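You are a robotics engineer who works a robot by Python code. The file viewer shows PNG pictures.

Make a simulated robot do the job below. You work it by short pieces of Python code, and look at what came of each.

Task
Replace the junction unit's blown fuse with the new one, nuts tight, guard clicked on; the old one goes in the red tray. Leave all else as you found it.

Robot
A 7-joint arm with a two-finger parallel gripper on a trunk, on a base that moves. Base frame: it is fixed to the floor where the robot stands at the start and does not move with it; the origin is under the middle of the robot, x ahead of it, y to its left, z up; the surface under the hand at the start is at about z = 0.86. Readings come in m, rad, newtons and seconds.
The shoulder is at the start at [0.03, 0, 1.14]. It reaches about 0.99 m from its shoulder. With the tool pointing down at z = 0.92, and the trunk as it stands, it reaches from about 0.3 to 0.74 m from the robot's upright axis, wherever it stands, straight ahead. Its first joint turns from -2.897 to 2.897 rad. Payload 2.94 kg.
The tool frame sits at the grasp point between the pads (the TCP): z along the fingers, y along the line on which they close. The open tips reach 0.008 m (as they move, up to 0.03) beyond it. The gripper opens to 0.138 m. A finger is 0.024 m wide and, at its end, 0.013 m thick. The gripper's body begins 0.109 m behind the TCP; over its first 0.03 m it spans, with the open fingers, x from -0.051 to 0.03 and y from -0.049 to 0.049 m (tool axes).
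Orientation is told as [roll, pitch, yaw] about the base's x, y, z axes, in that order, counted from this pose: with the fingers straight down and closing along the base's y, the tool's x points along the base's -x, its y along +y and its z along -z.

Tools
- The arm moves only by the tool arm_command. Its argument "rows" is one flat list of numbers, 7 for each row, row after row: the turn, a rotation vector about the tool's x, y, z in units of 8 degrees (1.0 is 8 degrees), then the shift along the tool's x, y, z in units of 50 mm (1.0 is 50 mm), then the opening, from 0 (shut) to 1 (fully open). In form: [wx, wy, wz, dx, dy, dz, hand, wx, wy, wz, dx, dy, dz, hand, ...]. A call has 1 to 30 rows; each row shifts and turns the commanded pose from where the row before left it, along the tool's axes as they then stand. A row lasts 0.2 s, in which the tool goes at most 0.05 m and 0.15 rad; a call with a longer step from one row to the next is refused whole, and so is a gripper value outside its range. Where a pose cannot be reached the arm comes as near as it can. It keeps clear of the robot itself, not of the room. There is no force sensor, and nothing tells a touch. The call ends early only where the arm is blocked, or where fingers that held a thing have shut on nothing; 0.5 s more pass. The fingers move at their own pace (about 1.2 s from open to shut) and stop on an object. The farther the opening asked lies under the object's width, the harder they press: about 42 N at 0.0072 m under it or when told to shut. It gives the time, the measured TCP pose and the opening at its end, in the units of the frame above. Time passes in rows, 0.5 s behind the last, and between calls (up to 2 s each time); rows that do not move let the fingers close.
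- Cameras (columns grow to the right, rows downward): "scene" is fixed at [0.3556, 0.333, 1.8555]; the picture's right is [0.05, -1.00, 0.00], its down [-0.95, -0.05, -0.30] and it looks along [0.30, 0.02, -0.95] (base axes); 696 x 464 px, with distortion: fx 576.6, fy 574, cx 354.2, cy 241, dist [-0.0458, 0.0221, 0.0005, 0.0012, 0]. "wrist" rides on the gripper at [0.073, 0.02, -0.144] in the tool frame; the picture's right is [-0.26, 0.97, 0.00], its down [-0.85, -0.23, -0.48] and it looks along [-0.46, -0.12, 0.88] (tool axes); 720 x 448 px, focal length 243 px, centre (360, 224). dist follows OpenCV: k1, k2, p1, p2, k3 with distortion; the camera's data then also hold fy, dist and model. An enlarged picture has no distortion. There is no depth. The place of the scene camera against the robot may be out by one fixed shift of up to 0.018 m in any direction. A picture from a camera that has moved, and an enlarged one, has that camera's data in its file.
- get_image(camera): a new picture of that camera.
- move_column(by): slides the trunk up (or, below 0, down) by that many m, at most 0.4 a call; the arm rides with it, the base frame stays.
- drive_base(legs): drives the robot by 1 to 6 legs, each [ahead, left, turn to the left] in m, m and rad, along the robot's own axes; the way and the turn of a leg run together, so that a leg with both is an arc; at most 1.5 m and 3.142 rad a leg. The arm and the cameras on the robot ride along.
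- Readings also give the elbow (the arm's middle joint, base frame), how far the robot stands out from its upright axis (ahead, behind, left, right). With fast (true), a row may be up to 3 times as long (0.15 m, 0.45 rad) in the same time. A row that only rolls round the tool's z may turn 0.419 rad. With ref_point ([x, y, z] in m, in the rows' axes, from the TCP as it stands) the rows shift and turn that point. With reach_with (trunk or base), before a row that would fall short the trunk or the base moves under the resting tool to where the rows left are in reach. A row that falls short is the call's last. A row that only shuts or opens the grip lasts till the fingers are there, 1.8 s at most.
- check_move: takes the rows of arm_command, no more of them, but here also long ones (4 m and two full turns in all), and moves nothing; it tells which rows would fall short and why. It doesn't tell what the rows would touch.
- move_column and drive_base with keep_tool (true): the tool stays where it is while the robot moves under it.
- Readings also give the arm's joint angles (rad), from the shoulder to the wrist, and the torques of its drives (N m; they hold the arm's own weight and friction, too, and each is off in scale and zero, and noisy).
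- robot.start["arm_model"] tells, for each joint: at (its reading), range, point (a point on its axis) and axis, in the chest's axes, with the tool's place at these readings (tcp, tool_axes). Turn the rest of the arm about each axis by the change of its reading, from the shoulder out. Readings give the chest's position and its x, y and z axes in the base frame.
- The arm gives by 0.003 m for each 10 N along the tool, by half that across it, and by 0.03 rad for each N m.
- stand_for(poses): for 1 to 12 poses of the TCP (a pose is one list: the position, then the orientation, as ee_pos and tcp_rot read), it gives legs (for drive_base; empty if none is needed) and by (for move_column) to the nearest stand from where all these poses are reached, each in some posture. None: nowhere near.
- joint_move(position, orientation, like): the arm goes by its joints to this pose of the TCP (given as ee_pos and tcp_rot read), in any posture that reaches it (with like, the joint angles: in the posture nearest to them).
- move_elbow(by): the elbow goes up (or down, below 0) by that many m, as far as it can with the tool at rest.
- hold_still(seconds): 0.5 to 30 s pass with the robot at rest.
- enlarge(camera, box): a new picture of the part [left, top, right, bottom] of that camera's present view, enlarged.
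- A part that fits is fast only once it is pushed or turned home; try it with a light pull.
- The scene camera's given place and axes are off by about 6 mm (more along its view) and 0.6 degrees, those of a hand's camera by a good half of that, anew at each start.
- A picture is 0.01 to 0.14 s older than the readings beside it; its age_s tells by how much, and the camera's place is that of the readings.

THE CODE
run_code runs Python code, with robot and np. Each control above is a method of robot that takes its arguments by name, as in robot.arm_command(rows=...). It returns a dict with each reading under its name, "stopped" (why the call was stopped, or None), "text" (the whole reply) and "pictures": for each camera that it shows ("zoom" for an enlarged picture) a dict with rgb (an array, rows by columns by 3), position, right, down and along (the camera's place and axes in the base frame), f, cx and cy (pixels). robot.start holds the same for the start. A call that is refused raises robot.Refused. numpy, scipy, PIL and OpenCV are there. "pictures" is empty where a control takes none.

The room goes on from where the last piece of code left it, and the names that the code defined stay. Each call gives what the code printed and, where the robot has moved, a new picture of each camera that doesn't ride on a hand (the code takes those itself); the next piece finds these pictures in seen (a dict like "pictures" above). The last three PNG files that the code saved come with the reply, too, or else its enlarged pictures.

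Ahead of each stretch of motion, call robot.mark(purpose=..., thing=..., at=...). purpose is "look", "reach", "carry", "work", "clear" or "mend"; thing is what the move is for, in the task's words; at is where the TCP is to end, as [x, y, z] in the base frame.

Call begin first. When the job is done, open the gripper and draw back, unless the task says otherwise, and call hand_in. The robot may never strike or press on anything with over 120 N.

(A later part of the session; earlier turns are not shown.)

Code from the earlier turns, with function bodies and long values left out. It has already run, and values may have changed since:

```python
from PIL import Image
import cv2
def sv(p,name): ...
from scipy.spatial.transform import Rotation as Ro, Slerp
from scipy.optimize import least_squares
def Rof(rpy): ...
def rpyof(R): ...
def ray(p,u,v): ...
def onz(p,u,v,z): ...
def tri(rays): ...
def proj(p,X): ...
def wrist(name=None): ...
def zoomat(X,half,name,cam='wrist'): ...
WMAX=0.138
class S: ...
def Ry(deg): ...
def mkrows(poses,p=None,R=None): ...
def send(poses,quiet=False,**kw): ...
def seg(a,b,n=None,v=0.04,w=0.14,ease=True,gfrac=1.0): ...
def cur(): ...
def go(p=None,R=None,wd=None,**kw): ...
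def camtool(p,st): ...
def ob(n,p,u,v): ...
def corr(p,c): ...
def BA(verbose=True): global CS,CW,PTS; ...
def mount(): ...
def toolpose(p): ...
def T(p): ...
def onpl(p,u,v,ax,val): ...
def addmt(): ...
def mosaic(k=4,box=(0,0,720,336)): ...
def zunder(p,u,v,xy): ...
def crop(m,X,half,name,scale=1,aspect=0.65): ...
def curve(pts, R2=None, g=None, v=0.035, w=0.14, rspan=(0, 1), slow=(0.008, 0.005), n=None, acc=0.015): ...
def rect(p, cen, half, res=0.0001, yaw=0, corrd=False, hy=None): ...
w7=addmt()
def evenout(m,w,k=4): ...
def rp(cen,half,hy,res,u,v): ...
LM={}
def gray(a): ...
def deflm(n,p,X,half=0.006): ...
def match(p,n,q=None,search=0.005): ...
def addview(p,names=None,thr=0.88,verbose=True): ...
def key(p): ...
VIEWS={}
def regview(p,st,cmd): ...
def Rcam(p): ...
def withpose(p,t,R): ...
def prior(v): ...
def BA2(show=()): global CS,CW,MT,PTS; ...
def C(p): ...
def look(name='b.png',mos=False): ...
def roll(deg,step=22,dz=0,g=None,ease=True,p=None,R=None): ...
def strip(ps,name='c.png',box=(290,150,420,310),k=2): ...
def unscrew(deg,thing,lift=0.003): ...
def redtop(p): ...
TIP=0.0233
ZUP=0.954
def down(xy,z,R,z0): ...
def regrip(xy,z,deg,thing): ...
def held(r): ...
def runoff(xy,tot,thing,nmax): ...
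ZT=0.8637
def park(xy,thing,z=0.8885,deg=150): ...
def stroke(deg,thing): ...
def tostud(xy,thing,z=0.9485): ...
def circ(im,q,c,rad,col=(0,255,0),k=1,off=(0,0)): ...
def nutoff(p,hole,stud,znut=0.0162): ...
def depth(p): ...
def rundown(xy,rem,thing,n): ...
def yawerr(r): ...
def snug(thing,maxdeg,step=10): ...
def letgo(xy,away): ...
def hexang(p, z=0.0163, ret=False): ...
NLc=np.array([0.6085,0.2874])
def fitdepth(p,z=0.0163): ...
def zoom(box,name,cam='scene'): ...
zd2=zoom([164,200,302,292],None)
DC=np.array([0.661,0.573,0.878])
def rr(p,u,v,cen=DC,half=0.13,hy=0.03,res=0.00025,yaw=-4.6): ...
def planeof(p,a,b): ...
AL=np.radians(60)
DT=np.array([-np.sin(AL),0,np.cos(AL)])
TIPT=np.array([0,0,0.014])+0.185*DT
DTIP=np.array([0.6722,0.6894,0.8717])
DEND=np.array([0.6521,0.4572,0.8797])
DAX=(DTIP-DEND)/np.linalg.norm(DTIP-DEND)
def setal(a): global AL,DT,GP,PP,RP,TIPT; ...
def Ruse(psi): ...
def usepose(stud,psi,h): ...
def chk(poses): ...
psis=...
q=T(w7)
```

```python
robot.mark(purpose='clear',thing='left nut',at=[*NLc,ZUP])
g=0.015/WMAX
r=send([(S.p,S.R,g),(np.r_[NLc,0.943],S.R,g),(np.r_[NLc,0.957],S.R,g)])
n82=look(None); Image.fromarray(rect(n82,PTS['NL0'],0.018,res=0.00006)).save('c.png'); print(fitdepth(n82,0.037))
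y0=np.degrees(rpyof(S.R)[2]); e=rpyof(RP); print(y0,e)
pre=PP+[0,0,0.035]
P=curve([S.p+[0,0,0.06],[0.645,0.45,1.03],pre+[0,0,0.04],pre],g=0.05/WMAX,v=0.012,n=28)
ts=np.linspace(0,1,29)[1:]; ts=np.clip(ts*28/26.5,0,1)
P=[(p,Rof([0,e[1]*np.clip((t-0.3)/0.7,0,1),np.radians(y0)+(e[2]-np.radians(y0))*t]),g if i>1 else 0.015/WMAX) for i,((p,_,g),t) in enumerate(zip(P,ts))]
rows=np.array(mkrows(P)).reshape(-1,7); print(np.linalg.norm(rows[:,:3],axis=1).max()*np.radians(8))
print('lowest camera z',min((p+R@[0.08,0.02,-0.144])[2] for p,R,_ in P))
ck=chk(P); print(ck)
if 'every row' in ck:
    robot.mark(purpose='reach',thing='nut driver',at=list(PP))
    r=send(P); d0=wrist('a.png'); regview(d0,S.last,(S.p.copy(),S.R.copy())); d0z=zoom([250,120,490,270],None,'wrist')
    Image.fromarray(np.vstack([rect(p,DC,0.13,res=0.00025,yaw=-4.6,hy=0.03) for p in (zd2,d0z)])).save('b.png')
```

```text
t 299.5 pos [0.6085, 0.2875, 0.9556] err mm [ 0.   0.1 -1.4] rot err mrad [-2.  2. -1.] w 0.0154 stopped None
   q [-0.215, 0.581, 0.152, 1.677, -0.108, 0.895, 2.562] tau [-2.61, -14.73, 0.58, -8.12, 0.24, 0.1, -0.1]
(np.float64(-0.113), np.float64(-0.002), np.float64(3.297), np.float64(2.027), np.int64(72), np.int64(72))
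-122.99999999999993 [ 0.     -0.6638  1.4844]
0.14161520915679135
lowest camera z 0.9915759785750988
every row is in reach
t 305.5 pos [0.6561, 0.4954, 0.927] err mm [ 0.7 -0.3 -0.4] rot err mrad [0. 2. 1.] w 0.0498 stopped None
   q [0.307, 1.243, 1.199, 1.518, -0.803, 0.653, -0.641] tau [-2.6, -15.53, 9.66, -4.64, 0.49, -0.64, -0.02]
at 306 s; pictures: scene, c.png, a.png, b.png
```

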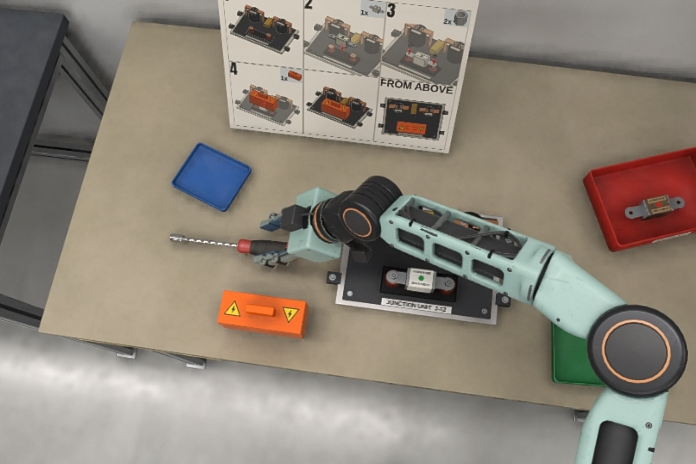

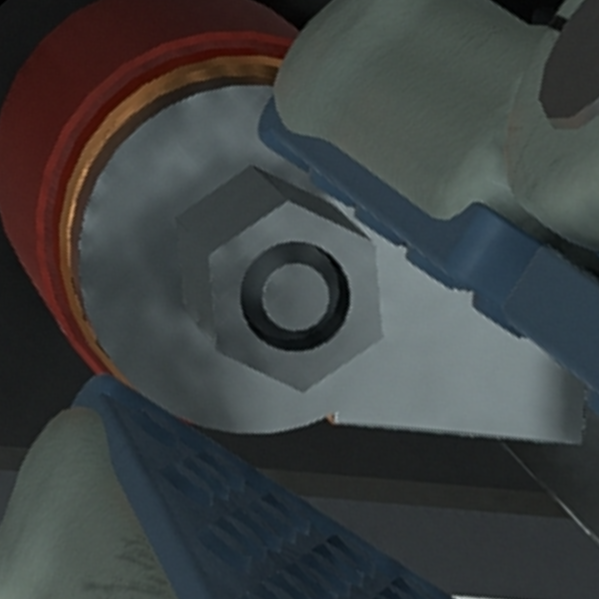

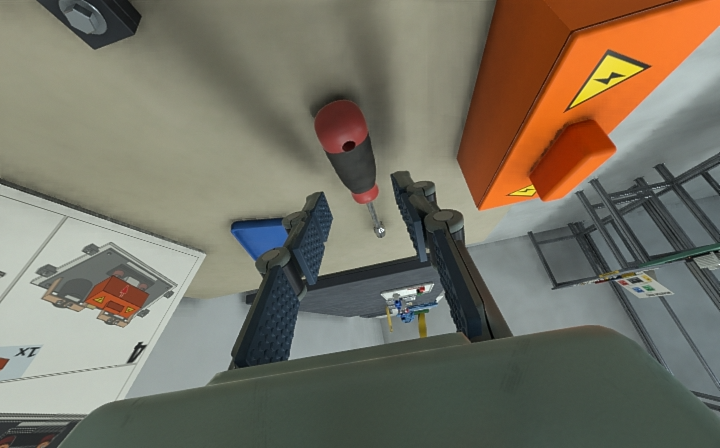

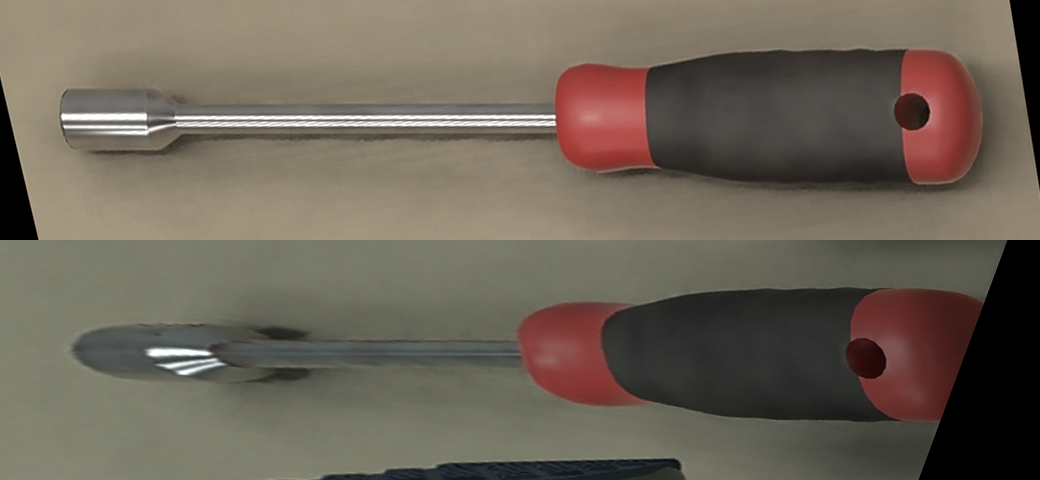

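```python
zs7=zoom([378,252,462,308],'c.png')
PP=PP-DAX*0.005; TIPT=RP.T@(DTIP-PP)
robot.mark(purpose='reach',thing='nut driver',at=list(PP))
g=0.044/WMAX
r=send([(PP+[0,0,z]+DAX*0.005*z/0.035,RP,g) for z in (0.026,0.013,0.004,0,0)]+[(PP,RP,0)])
d1=wrist('a.png'); regview(d1,S.last,(S.p.copy(),S.R.copy()))
DB=[326,215,446,290]
d1z=zoom(DB,'b.png','wrist'); d1h=zoom([260,110,500,260],None,'wrist')
zd3=zoom([164,200,302,292],None)
Image.fromarray(np.vstack([rect(p,DC,0.13,res=0.00025,yaw=-4.6,hy=0.03) for p in (zd2,zd3)])).save('d.png')
```

```text
t 307.5 pos [0.6536, 0.4894, 0.8916] err mm [-1.4 -1.3 -1. ] rot err mrad [0. 2. 1.] w 0.0334 stopped None
   q [0.305, 1.288, 1.154, 1.527, -0.824, 0.6, -0.661] tau [-2.73, -15.46, 9.84, -4.15, 0.54, -0.55, -0.07]
at 308 s; pictures: scene, a.png, b.png, d.png
```

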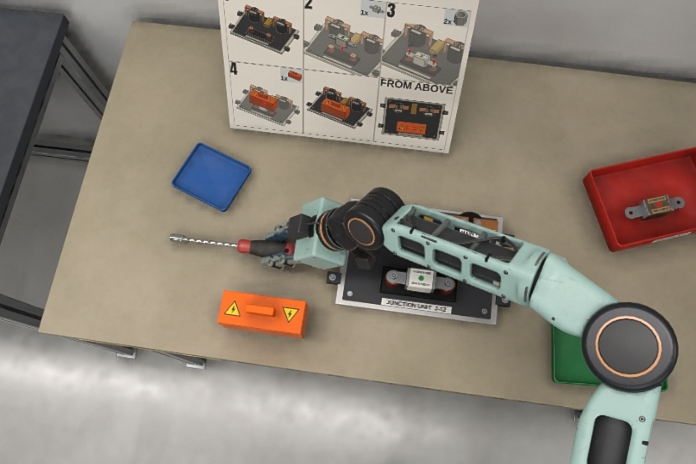

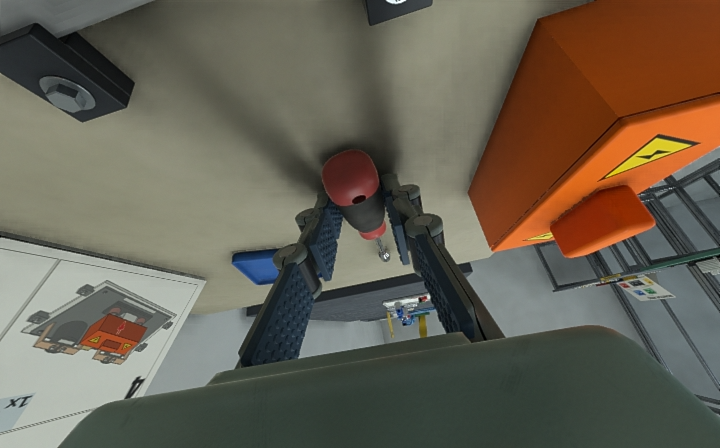

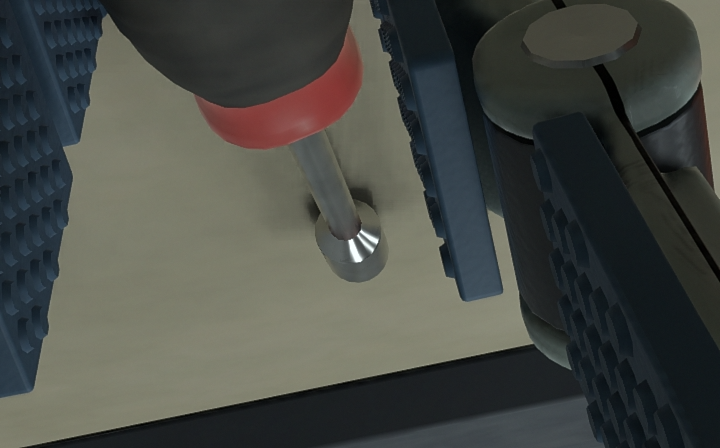

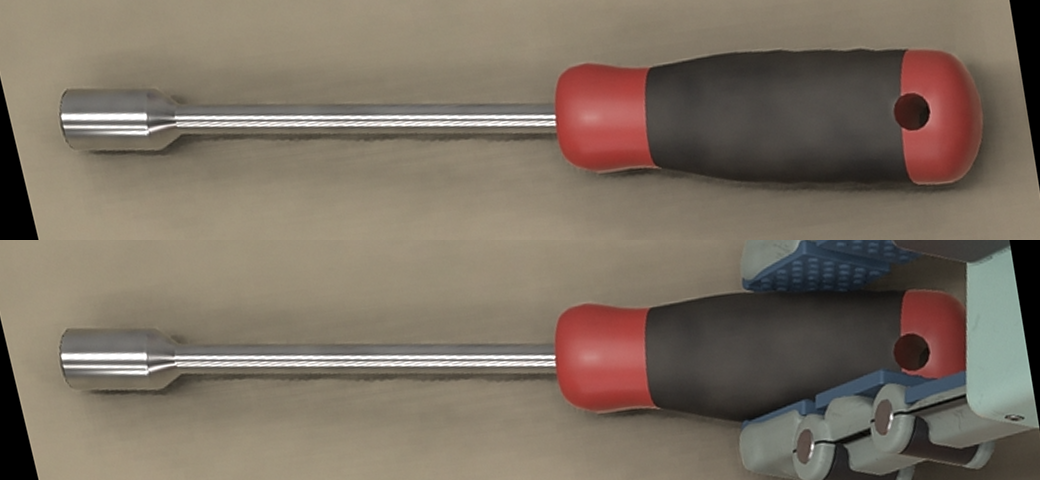

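```python
t1,R1=prior(VIEWS[key(d1)]); TIPT=R1.T@(DTIP-t1); print(TIPT,R1.T@DAX,proj(T(d1z),TIPT))
tp,tR,_=usepose(PTS['NL0'],8,0.02)
P=curve([S.p+[0,0,0.15],[0.645,0.42,1.19],tp+[0,0,0.07],tp],R2=tR,v=0.03,w=0.125,rspan=(0.08,0.93),slow=(0.004,0.004))
print(len(P)); print(np.array([np.r_[p,p+R@TIPT] for p,R,_ in P]))
ck=chk(P+[usepose(PTS['NL0'],s,-0.008) for s in (8,-15,-40,-65,-90,-107)]); print(ck)
```

```text
[-0.1457 -0.0007  0.1392] [-0.7661 -0.0009  0.6427] [359.4426 260.4826]
22
[[0.655  0.4906 0.904  0.673  0.6903 0.8841]
 [0.6548 0.4893 0.927  0.6722 0.689  0.9066]
 [0.6544 0.4872 0.9469 0.6581 0.686  0.914 ]
 [0.6539 0.4842 0.9667 0.6449 0.6801 0.9205]
 [0.6531 0.4801 0.9862 0.6328 0.6714 0.9261]
 [0.652  0.4751 1.0055 0.6217 0.6599 0.9312]
 [0.6507 0.469  1.0245 0.612  0.6457 0.9358]
 [0.6491 0.4619 1.0431 0.6037 0.629  0.9401]
 [0.6472 0.4537 1.0612 0.5969 0.6098 0.9441]
 [0.6449 0.4444 1.0788 0.5915 0.5882 0.9481]
 [0.6422 0.434  1.0956 0.5878 0.5645 0.9521]
 [0.6392 0.4225 1.1116 0.5855 0.5388 0.9561]
 [0.6357 0.4097 1.1266 0.5848 0.5112 0.9602]
 [0.6317 0.3957 1.1403 0.5855 0.4821 0.9643]
 [0.6273 0.3805 1.1525 0.5875 0.4516 0.9682]
 [0.6224 0.3641 1.1628 0.5908 0.42   0.9718]
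 [0.6169 0.3466 1.1705 0.5951 0.3875 0.9744]
 [0.6109 0.328  1.1747 0.6003 0.3545 0.9752]
 [0.6047 0.3091 1.1735 0.6066 0.322  0.9724]
 [0.5991 0.2928 1.164  0.6119 0.2953 0.9629]
 [0.5966 0.2854 1.1489 0.6093 0.2879 0.9478]
 [0.5963 0.2846 1.1406 0.609  0.2871 0.9395]]
every row is in reach
at 308 s; pictures: scene
```

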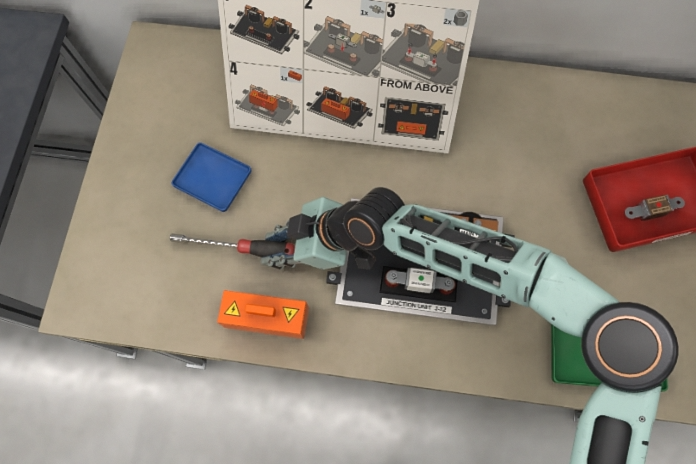

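```python
def collar(p):
    im=p['rgb'][:175,170:400].astype(float); m=(im[...,0]>1.6*im[...,1])&(im[...,0]>1.6*im[...,2])&(im[...,0]>50)
    n,lab,st,cen=cv2.connectedComponentsWithStats(m.astype(np.uint8)); i=1+np.argmax(st[1:,4]); return (cen[i]+[170,0]).round(1),st[i,4]
robot.mark(purpose='carry',thing='nut driver',at=list(tp))
r=send(P[:2]); d2z=zoom(DB,'c.png','wrist'); print(collar(d1z),collar(d2z))
if np.linalg.norm(collar(d1z)[0]-collar(d2z)[0])<6:
    r=send(P[2:]); print(r['elbow'],r['trunk travel left (down, up)'])
    d3=wrist('a.png'); d3z=zoom(DB,'b.png','wrist'); regview(d3z,S.last,(S.p.copy(),S.R.copy())); print(collar(d3z))
```

```text
t 308.4 pos [0.6542, 0.4895, 0.9246] err mm [-0.6  0.2 -2.4] rot err mrad [-2.  3. -3.] w 0.0334 stopped None
   q [0.323, 1.246, 1.204, 1.534, -0.819, 0.654, -0.634] tau [-2.44, -15.16, 10.83, -5.25, 0.68, -0.72, -0.06]
(array([292.6, 108.4]), np.int32(6776)) (array([292.4, 108.2]), np.int32(6854))
t 312.8 pos [0.5964, 0.2858, 1.1394] err mm [ 0.1  1.2 -1.2] rot err mrad [ 0. -0.  3.] w 0.0334 stopped None
   q [1.117, 0.52, 1.859, 2.313, -1.639, 0.794, -1.513] tau [-3.07, -4.43, 4.99, -9.09, -0.8, 0.12, -0.09]
[0.2249, -0.0176, 1.4592] [-0.361, 0.093]
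(array([295.4, 105. ]), np.int32(6579))
at 313 s; pictures: scene, c.png, a.png, b.png
```

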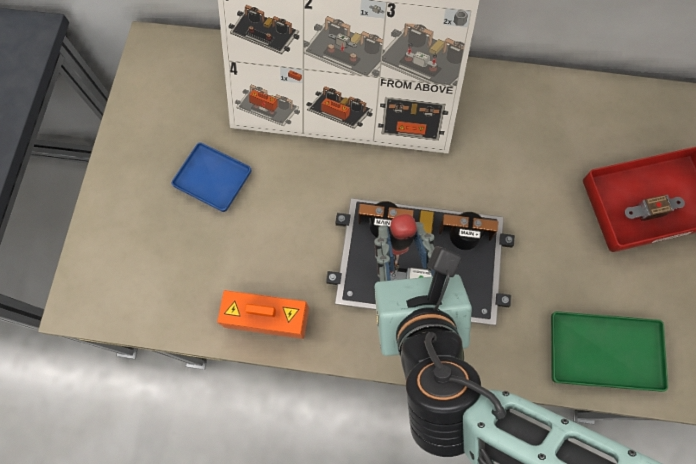

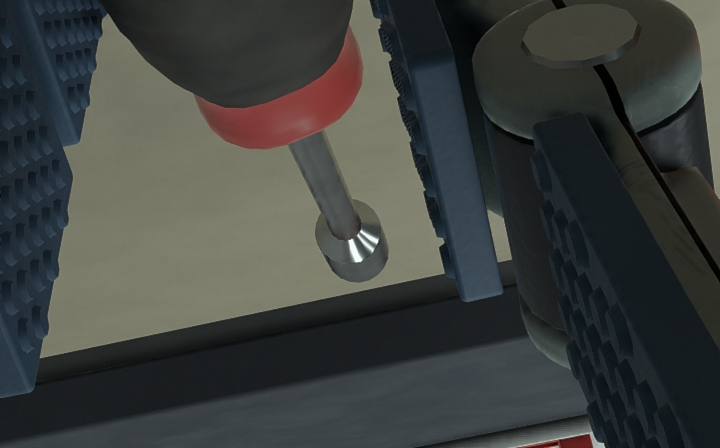

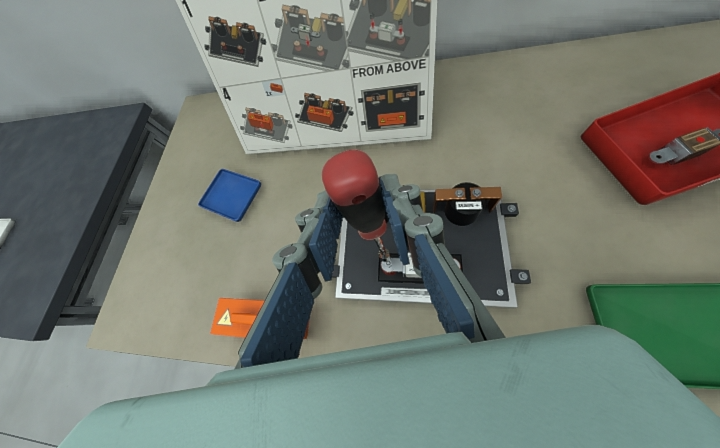

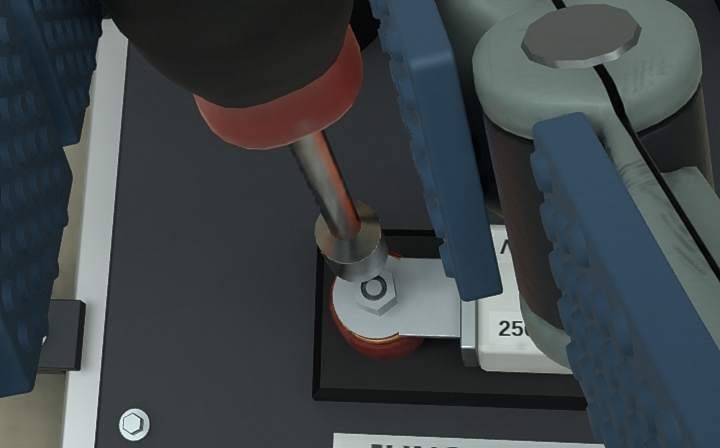

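```python
zs8=zoom([378,252,462,308],'c.png')
S.m=evenout(mosaic(box=(180,112,540,336)),d3); addview(S.m,thr=0.93); ob('NL0',d3z,374,287.5)
BA2(show=('NL0',))
def tipfrom(p,u,v):
    o,d=ray(T(p),u,v); L=TIPT@DT; return o+d*(L-o@DT)/(d@DT)
TIP2=tipfrom(d3z,356.5,251); print(TIPT,TIP2)
def dview(p,stud,name='a.png',k=5):
    off=(300,180); im=cv2.resize(np.clip((p['rgb'][180:370,300:440]/255.)**0.8*270,0,255).astype(np.uint8),None,fx=k,fy=k,interpolation=cv2.INTER_CUBIC)
    q=C(p); v=VIEWS[key(p)]; t,R=v.get('fit') or prior(v); off=(299.5,179.5)
    circ(im,q,stud,0.0033,k=k,off=off); circ(im,q,np.r_[stud[:2],0.886],0.013,k=k,off=off)
    tip=t+R@TIP2
    for h,rad in ((0,0.0075),(0.022,0.0075),(0.029,0.0036)): circ(im,q,tip-R@DT*h,rad,(255,0,255),k,off)
    if name: Image.fromarray(im).save(name)
    print('tip - stud top mm',((tip-stud)*1000).round(2)); return tip-stud
e=dview(d3z,PTS['NL0'])
```

```text
[('M+a', 0.99, (-3.5, 0.0)), ('M+b', 0.99, (-3.5, 0.0)), ('L0', 0.97, (-3.1, -0.4)), ('L1', 0.98, (-3.1, -0.2)), ('L2', 0.97, (-3.0, -0.2))]
CW [-0.2  4.1  5.2 -1.9  1.  -5.8] [0.3 0.6 0.9 1.1 1.  1.3] cam in tool [ 0.0671  0.0177 -0.1402] 
CS [  3.  -11.7  10.    1.  -10.4   2.7] rms mm 0.10305918387713577
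 view 12 [0.6048 0.2421 0.9633] yaw 85 fit-cmd [ 0.33  0.74 -1.66] [0.3 5.1 0.8]
 view 13 [0.6056 0.2421 0.9261] yaw 85 fit-cmd [ 0.84  0.63 -0.87] [ 1.6  4.8 -0.4]
 view 14 [0.6047 0.2422 0.9476] yaw 85 fit-cmd [-0.1   0.7   0.56] [-0.3  5.3  0.8]
 view 15 [ 0.5059 -0.0809  0.9381] yaw 88 fit-cmd [ 0.11  0.23 -1.86] [ 0.1  0.9 -0.8]
 view 16 [0.6065 0.2421 0.944 ] yaw 85 fit-cmd [ 1.73  0.58 -0.98] [ 0.8  3.  -2.6]
 view 17 [0.601  0.1951 0.9479] yaw 175 fit-cmd [ 0.57 -0.37 -0.62] [-1.1  2.3 -2. ]
 view 18 [0.6089 0.2872 0.9502] yaw -140 fit-cmd [ 0.42 -0.11  1.17] [-1.2  1.5 -2.9]
 view 19 [0.5958 0.2856 1.1393] yaw -172 fit-cmd [-0.46  1.05 -1.3 ] [-0.1 -0.8  2.7]
NL0 [0.609  0.2871 0.9159] [0.2 0.2 1. ]
[-0.1457 -0.0007  0.1392] [-0.1427 -0.0009  0.1428]
tip - stud top mm [ 4.36  1.83 22.33]
at 313 s; pictures: c.png, a.png
```

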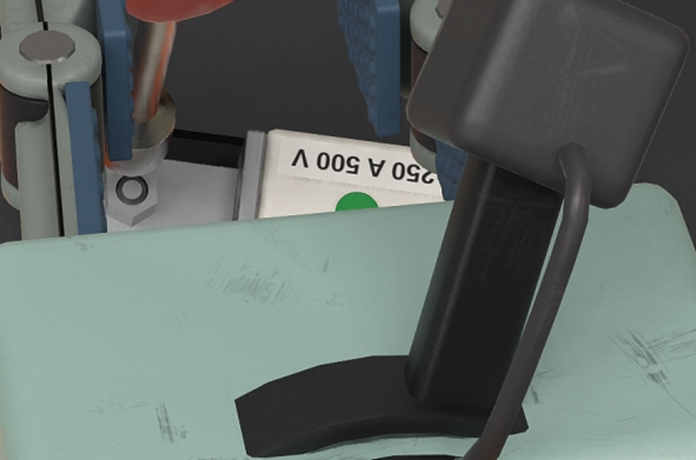

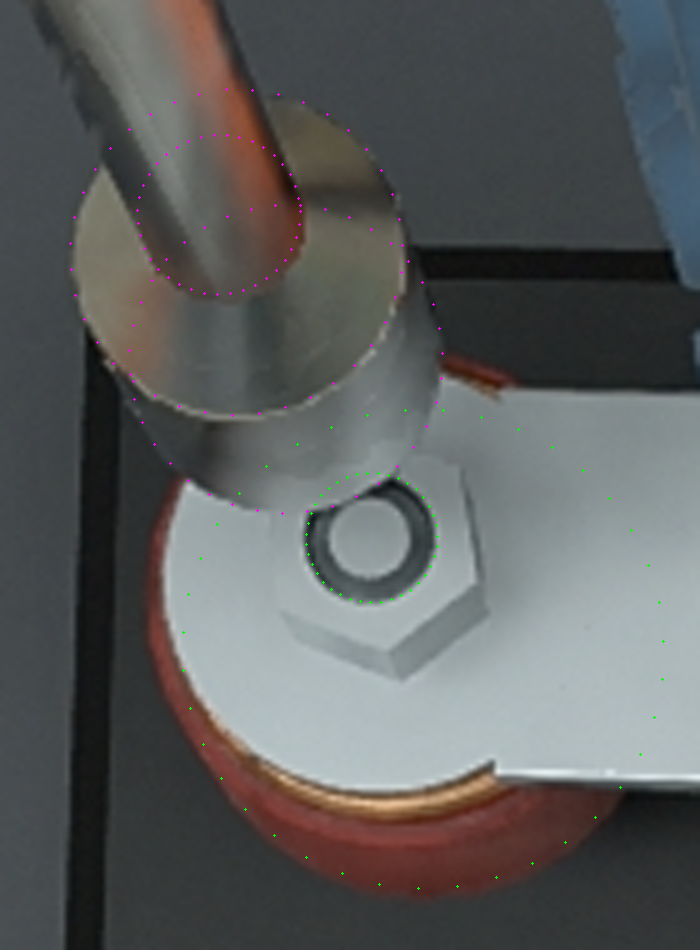

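```python
DZ=-0.0036
t1,R1=prior(VIEWS[key(d1)]); TIPT=R1.T@(DTIP+[0,0,DZ]-t1); TIP2=tipfrom(d3z,356.5,251); print(TIPT,TIP2)
def dview(p,stud,name='a.png',k=5,ps=None):
    im=cv2.resize(np.clip((p['rgb'][180:370,300:440]/255.)**0.8*270,0,255).astype(np.uint8),None,fx=k,fy=k,interpolation=cv2.INTER_CUBIC)
    v=VIEWS[key(p)]; t,R=v.get('fit') or prior(v); tip=t+R@TIP2; L=[(im,C(p),(299.5,179.5))]
    if ps is not None:
        u,v=proj(C(ps),stud).astype(int); im2=cv2.resize(ps['rgb'][v-110:v+80,u-70:u+70],None,fx=k,fy=k,interpolation=cv2.INTER_CUBIC); L.append((im2,C(ps),(u-70.5,v-110.5)))
    for im_,q,off in L:
        circ(im_,q,stud,0.0033,k=k,off=off); circ(im_,q,np.r_[stud[:2],0.886+DZ],0.013,k=k,off=off)
        for h,rad in ((0,0.0075),(0.022,0.0075),(0.029,0.0036)): circ(im_,q,tip-R@DT*h,rad,(255,0,255),k,off)
    if name: Image.fromarray(np.hstack([l[0] for l in L])).save(name)
    print('tip - stud top mm',((tip-stud)*1000).round(2)); return tip-stud
e=dview(d3z,PTS['NL0'],ps=zs8)
```

```text
[-0.1434 -0.0008  0.1421] [-0.1427 -0.0009  0.1429]
tip - stud top mm [ 4.38  1.84 22.23]
at 313 s; pictures: a.png
```

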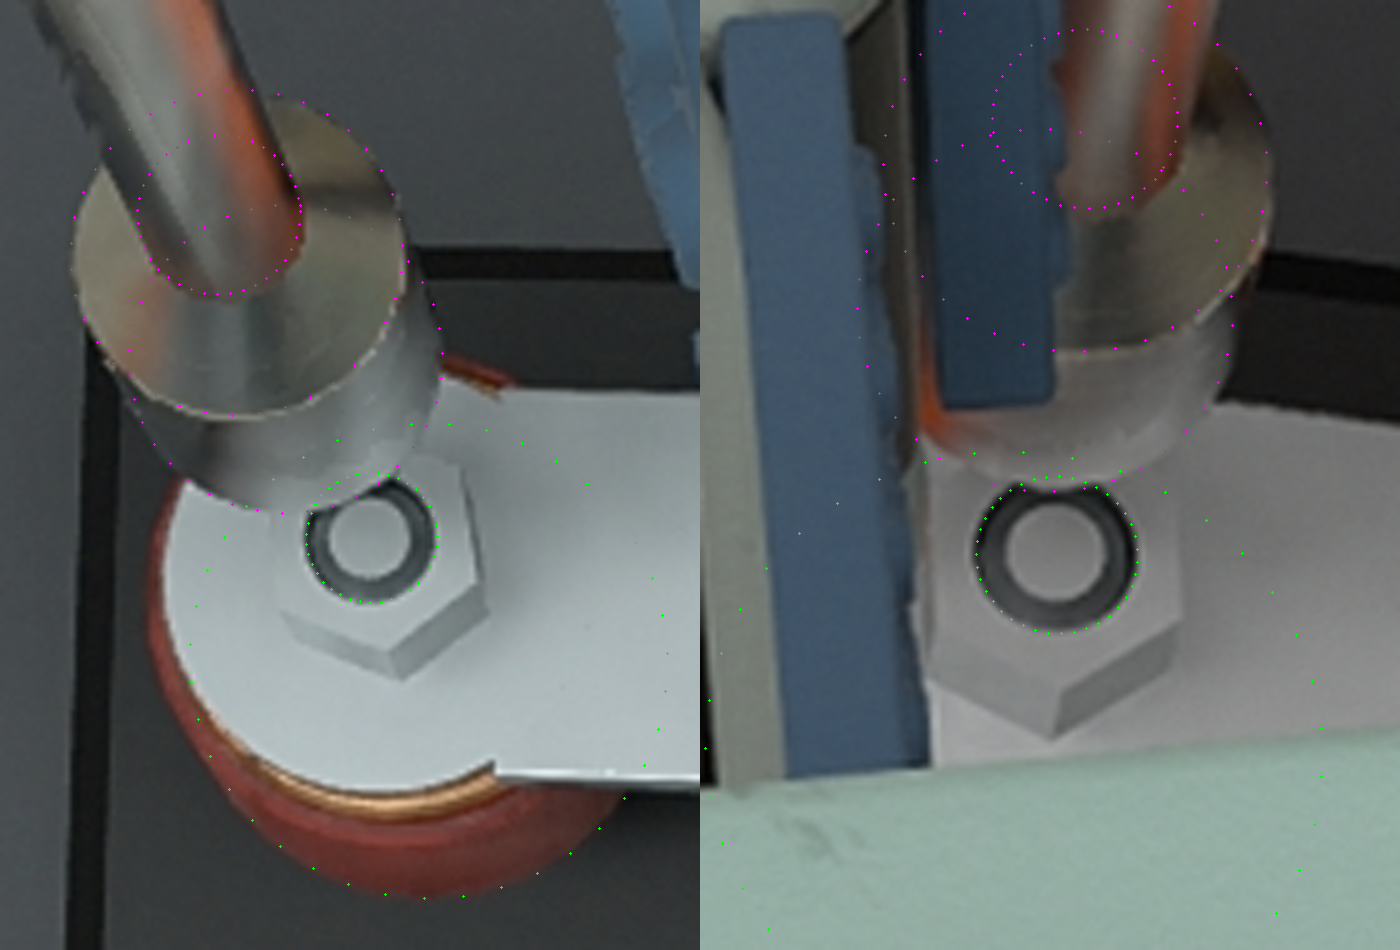

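```python
def ctip(): return S.p+S.R@TIP2
def tpose(tip,psi): R=Ruse(psi); return (np.array(tip)-R@TIP2,R,0)
def dlook(stud,mos=True,scene=True,name='a.png'):
    p=zoom(DB,'b.png','wrist'); regview(p,S.last,(S.p.copy(),S.R.copy()))
    if mos:
        m=evenout(mosaic(box=(180,112,540,336)),wrist()); S.m=m; v=VIEWS[key(p)]; t0,R0_=prior(v); ms=[]
        for n in LM:
            if n in PTS:
                x=match(m,n)
                if x and x[0]>0.93: ms.append((n,x[1]))
        tm,Rm=mount()
        def f(x):
            R=Ro.from_rotvec(x[3:]).as_matrix()@R0_; q=corr(withpose(m,t0+x[:3]+R@tm,R@Rm),CW)
            return np.concatenate([x[:3]/0.0007,x[3:]/0.0012]+[(proj(q,PTS[n])-uv)/0.5 for n,uv in ms])
        s=least_squares(f,np.zeros(6),x_scale=0.001,loss='soft_l1',f_scale=2); v['fit']=(t0+s.x[:3],Ro.from_rotvec(s.x[3:]).as_matrix()@R0_)
        print('marks',[n for n,_ in ms],'res px',np.abs(s.fun[6:]).max()*0.5 if ms else None)
    ps=zoom([378,252,462,308],None) if scene else None
    return p,dview(p,stud,ps=ps,name=name)
c0=ctip(); c1=c0-e+[0,0,0.002]
robot.mark(purpose='reach',thing='left nut',at=list(tpose(c1-[0,0,0.009],5)[0]))
r=send([tpose(np.r_[(c0+(c1-c0)*a)[:2],c0[2]+(c1[2]-c0[2])*b],8-3*a) for a,b in ((0.5,0.3),(0.9,0.65),(1,0.9),(1,1))])
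d4z,e=dlook(PTS['NL0'])
```

```text
t 314.1 pos [0.5918, 0.2835, 1.121] err mm [ 0.1 -0.2  0.7] rot err mrad [2. 1. 6.] w 0.0334 stopped None
   q [1.052, 0.476, 1.785, 2.346, -1.691, 0.799, -1.377] tau [-3.28, -4.89, 3.9, -8.73, -0.92, 0.18, 0.03]
marks ['M+a', 'M+b', 'L0', 'L1', 'L2'] res px 0.19234785753008055
tip - stud top mm [-0.33 -0.36  2.95]
at 314 s; pictures: scene, b.png, a.png
```

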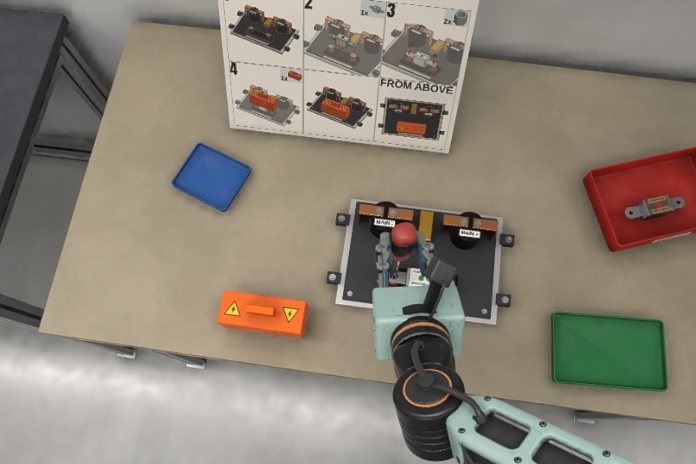

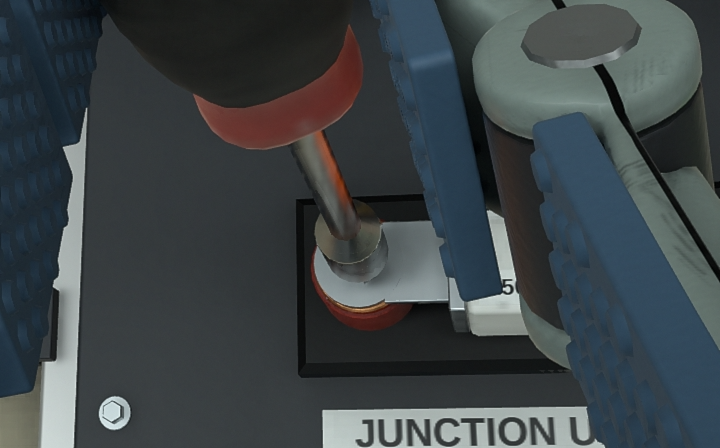

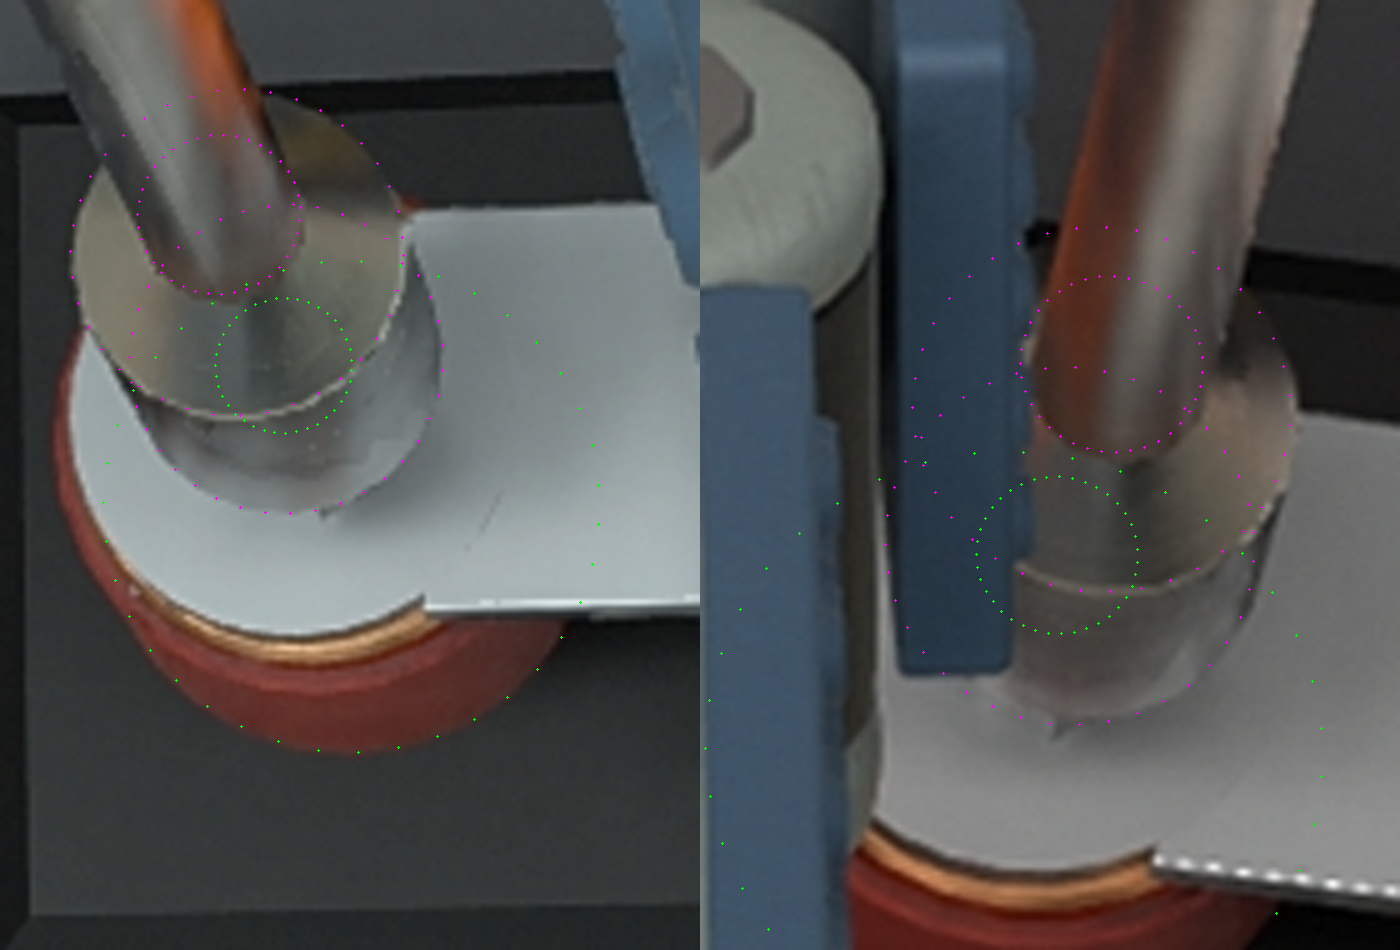

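```python
CL=ctip()-e*[0.8,0.8,1]   # commanded tip that puts the socket's mouth on the nut's top
r=send([tpose(CL+[0,0,z],5) for z in (0.001,-0.001,-0.003)])
d5z,e=dlook(PTS['NL0'])
```

```text
t 315.1 pos [0.5913, 0.2849, 1.113] err mm [-0.7  0.9 -1.4] rot err mrad [2. 1. 6.] w 0.0334 stopped None
   q [1.03, 0.471, 1.754, 2.353, -1.717, 0.792, -1.351] tau [-2.65, -4.18, 4.05, -8.2, -0.69, 0.26, -0.06]
marks ['M+a', 'M+b', 'L0', 'L1', 'L2'] res px 0.3088243440513452
tip - stud top mm [ 0.77  0.25 -3.  ]
at 315 s; pictures: scene, b.png, a.png
```

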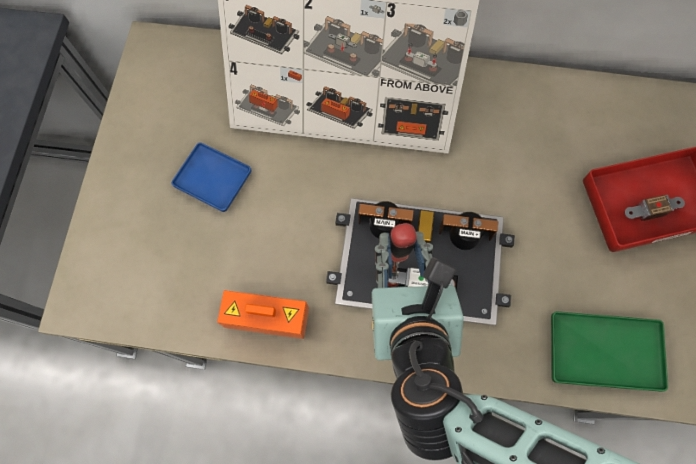

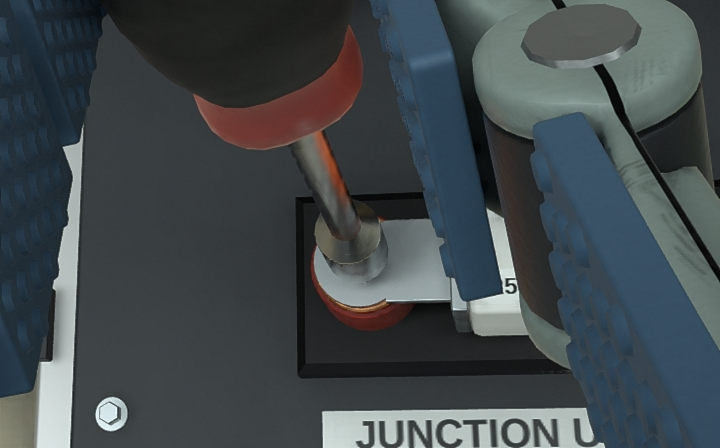

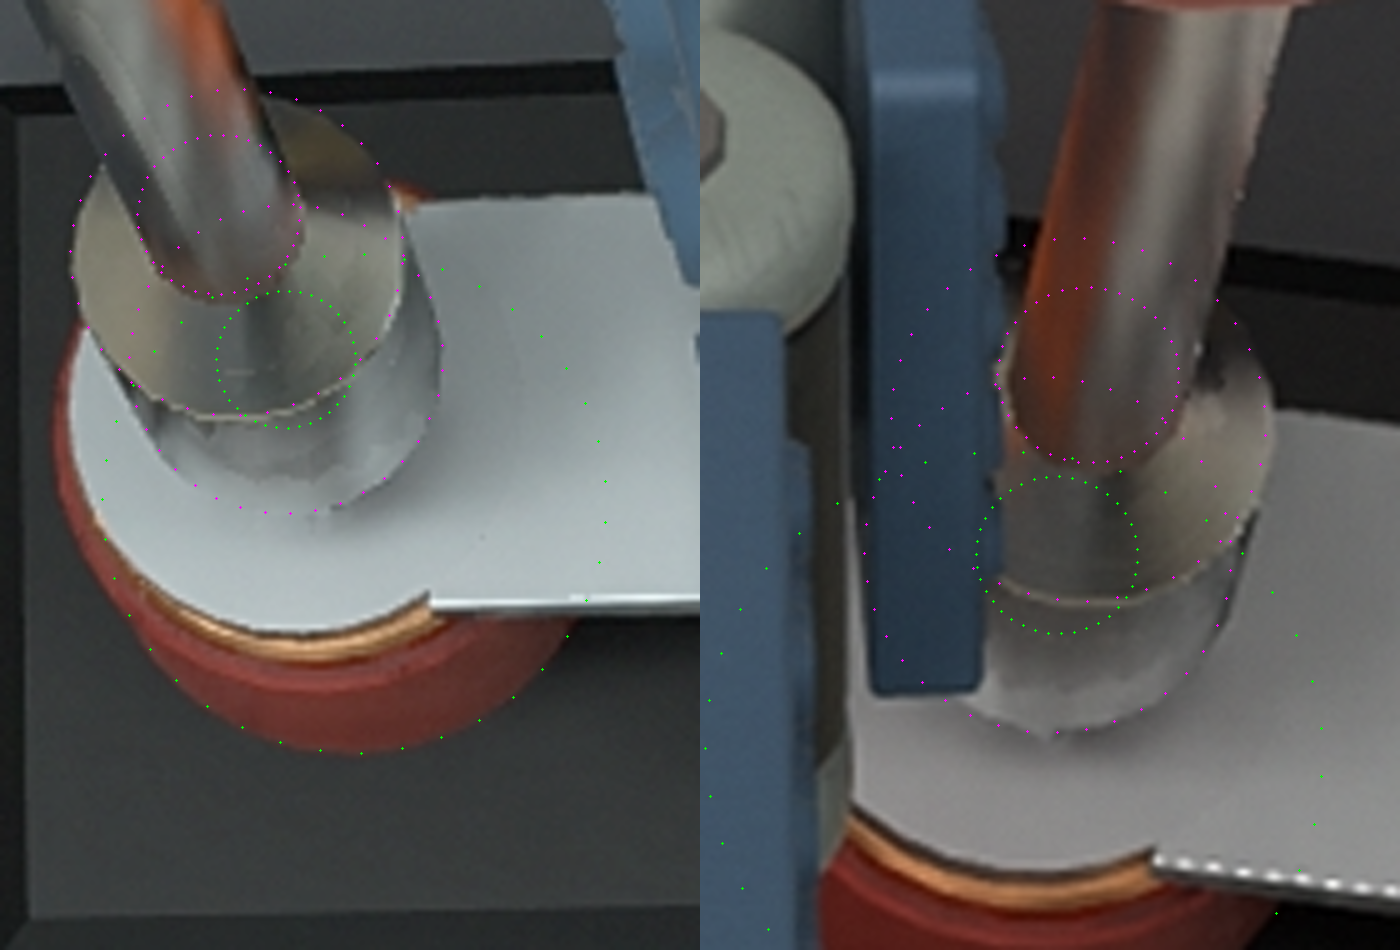

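```python
CL=CL+[-0.0004,-0.0001,0]
r=send([tpose(CL+[0,0,z],5) for z in (-0.005,-0.007)])
d6z,e=dlook(PTS['NL0'])
```

```text
t 315.6 pos [0.5911, 0.2839, 1.1144] err mm [-0.5  0.   4. ] rot err mrad [ 3. -5.  6.] w 0.0334 stopped None
   q [1.025, 0.469, 1.749, 2.354, -1.724, 0.792, -1.342] tau [-2.5, -3.64, 1.71, -4.82, 0.29, -0.04, -0.12]
marks ['M+a', 'M+b', 'L0', 'L1', 'L2'] res px 0.07860748300458908
tip - stud top mm [ 0.75  0.26 -2.86]
at 316 s; pictures: scene, b.png, a.png
```

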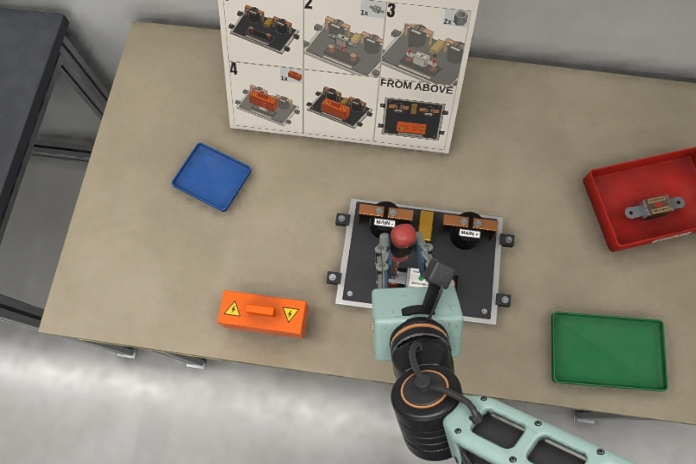

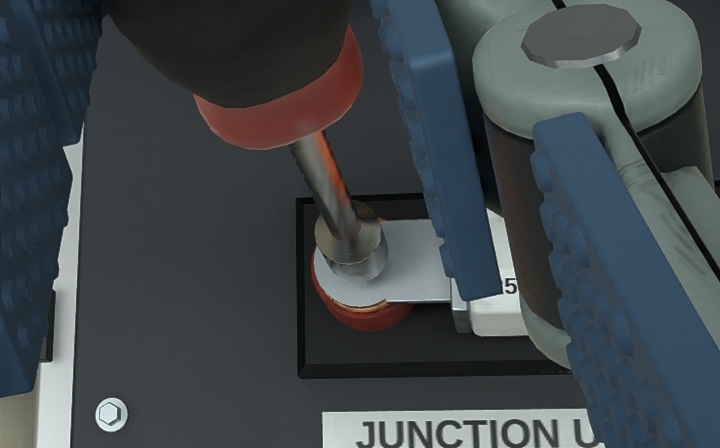

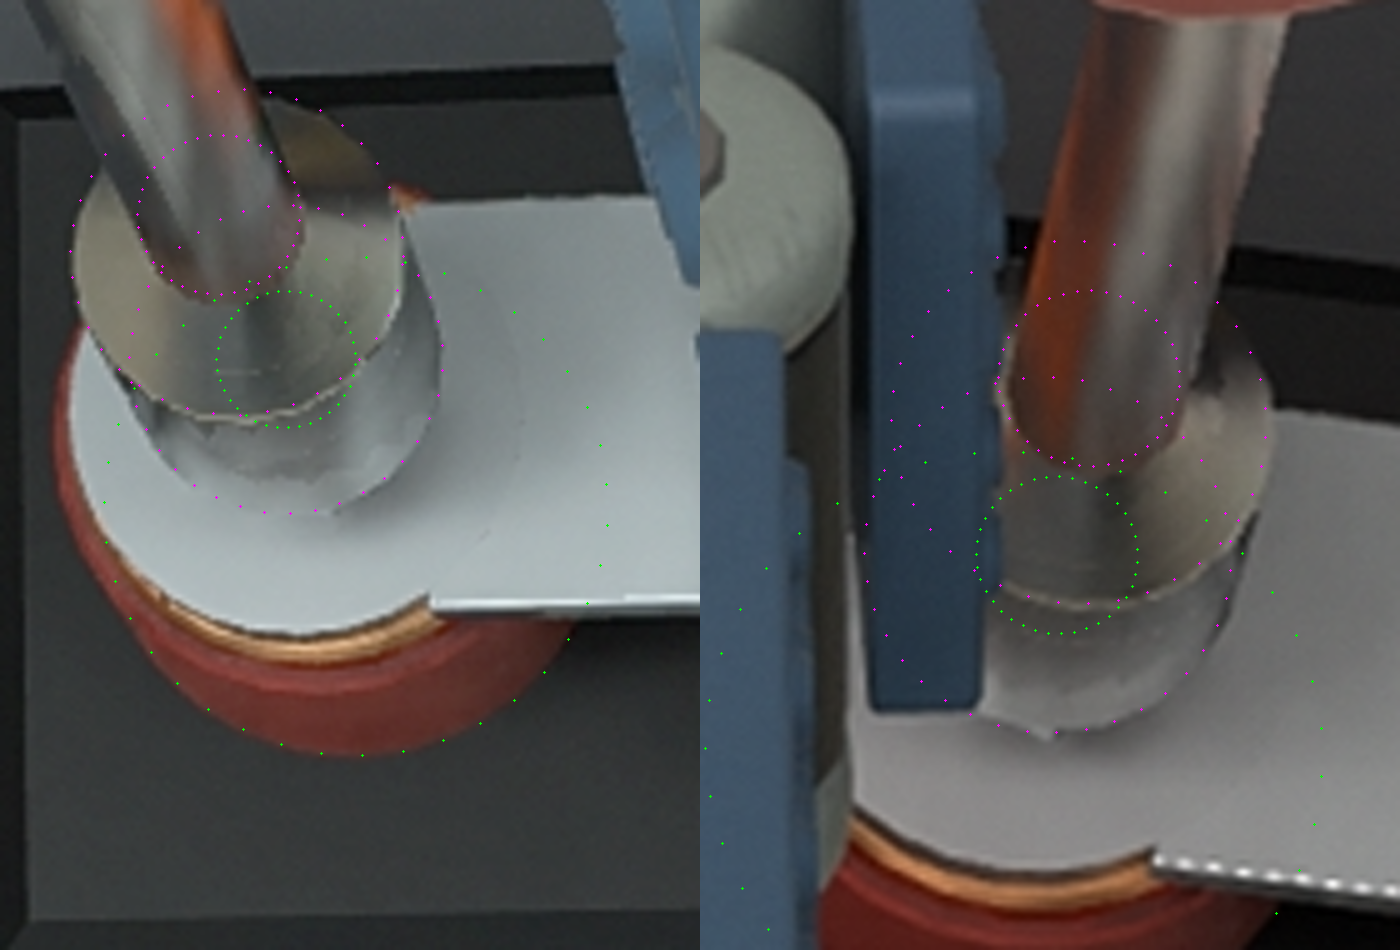

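```python
robot.mark(purpose='work',thing='left nut',at=list(tpose(CL+[0,0,-0.006],-15)[0]))
r=send([tpose(CL+[0,0,-0.0062],s) for s in (3,-1,-5,-9,-13,-15)])
d7z,e=dlook(PTS['NL0'])
d7h=zoom([260,110,500,260],None,'wrist'); Image.fromarray(np.hstack([d1h['rgb'][90:,150:450],d7h['rgb'][90:,150:450]])).save('c.png')
```

```text
t 317.4 pos [0.5929, 0.2914, 1.1093] err mm [ 1.1  1.4 -1.9] rot err mrad [0. 3. 9.] w 0.0334 stopped None
   q [0.543, 0.393, 1.407, 2.208, -1.527, 1.072, -1.122] tau [-2.08, -6.95, 2.04, -7.72, -0.45, 0.86, 0.1]
marks ['M+a', 'M+b', 'L0', 'L1'] res px 0.11831828326452865
tip - stud top mm [ 1.05 -0.13 -7.63]
at 317 s; pictures: scene, b.png, a.png, c.png
```

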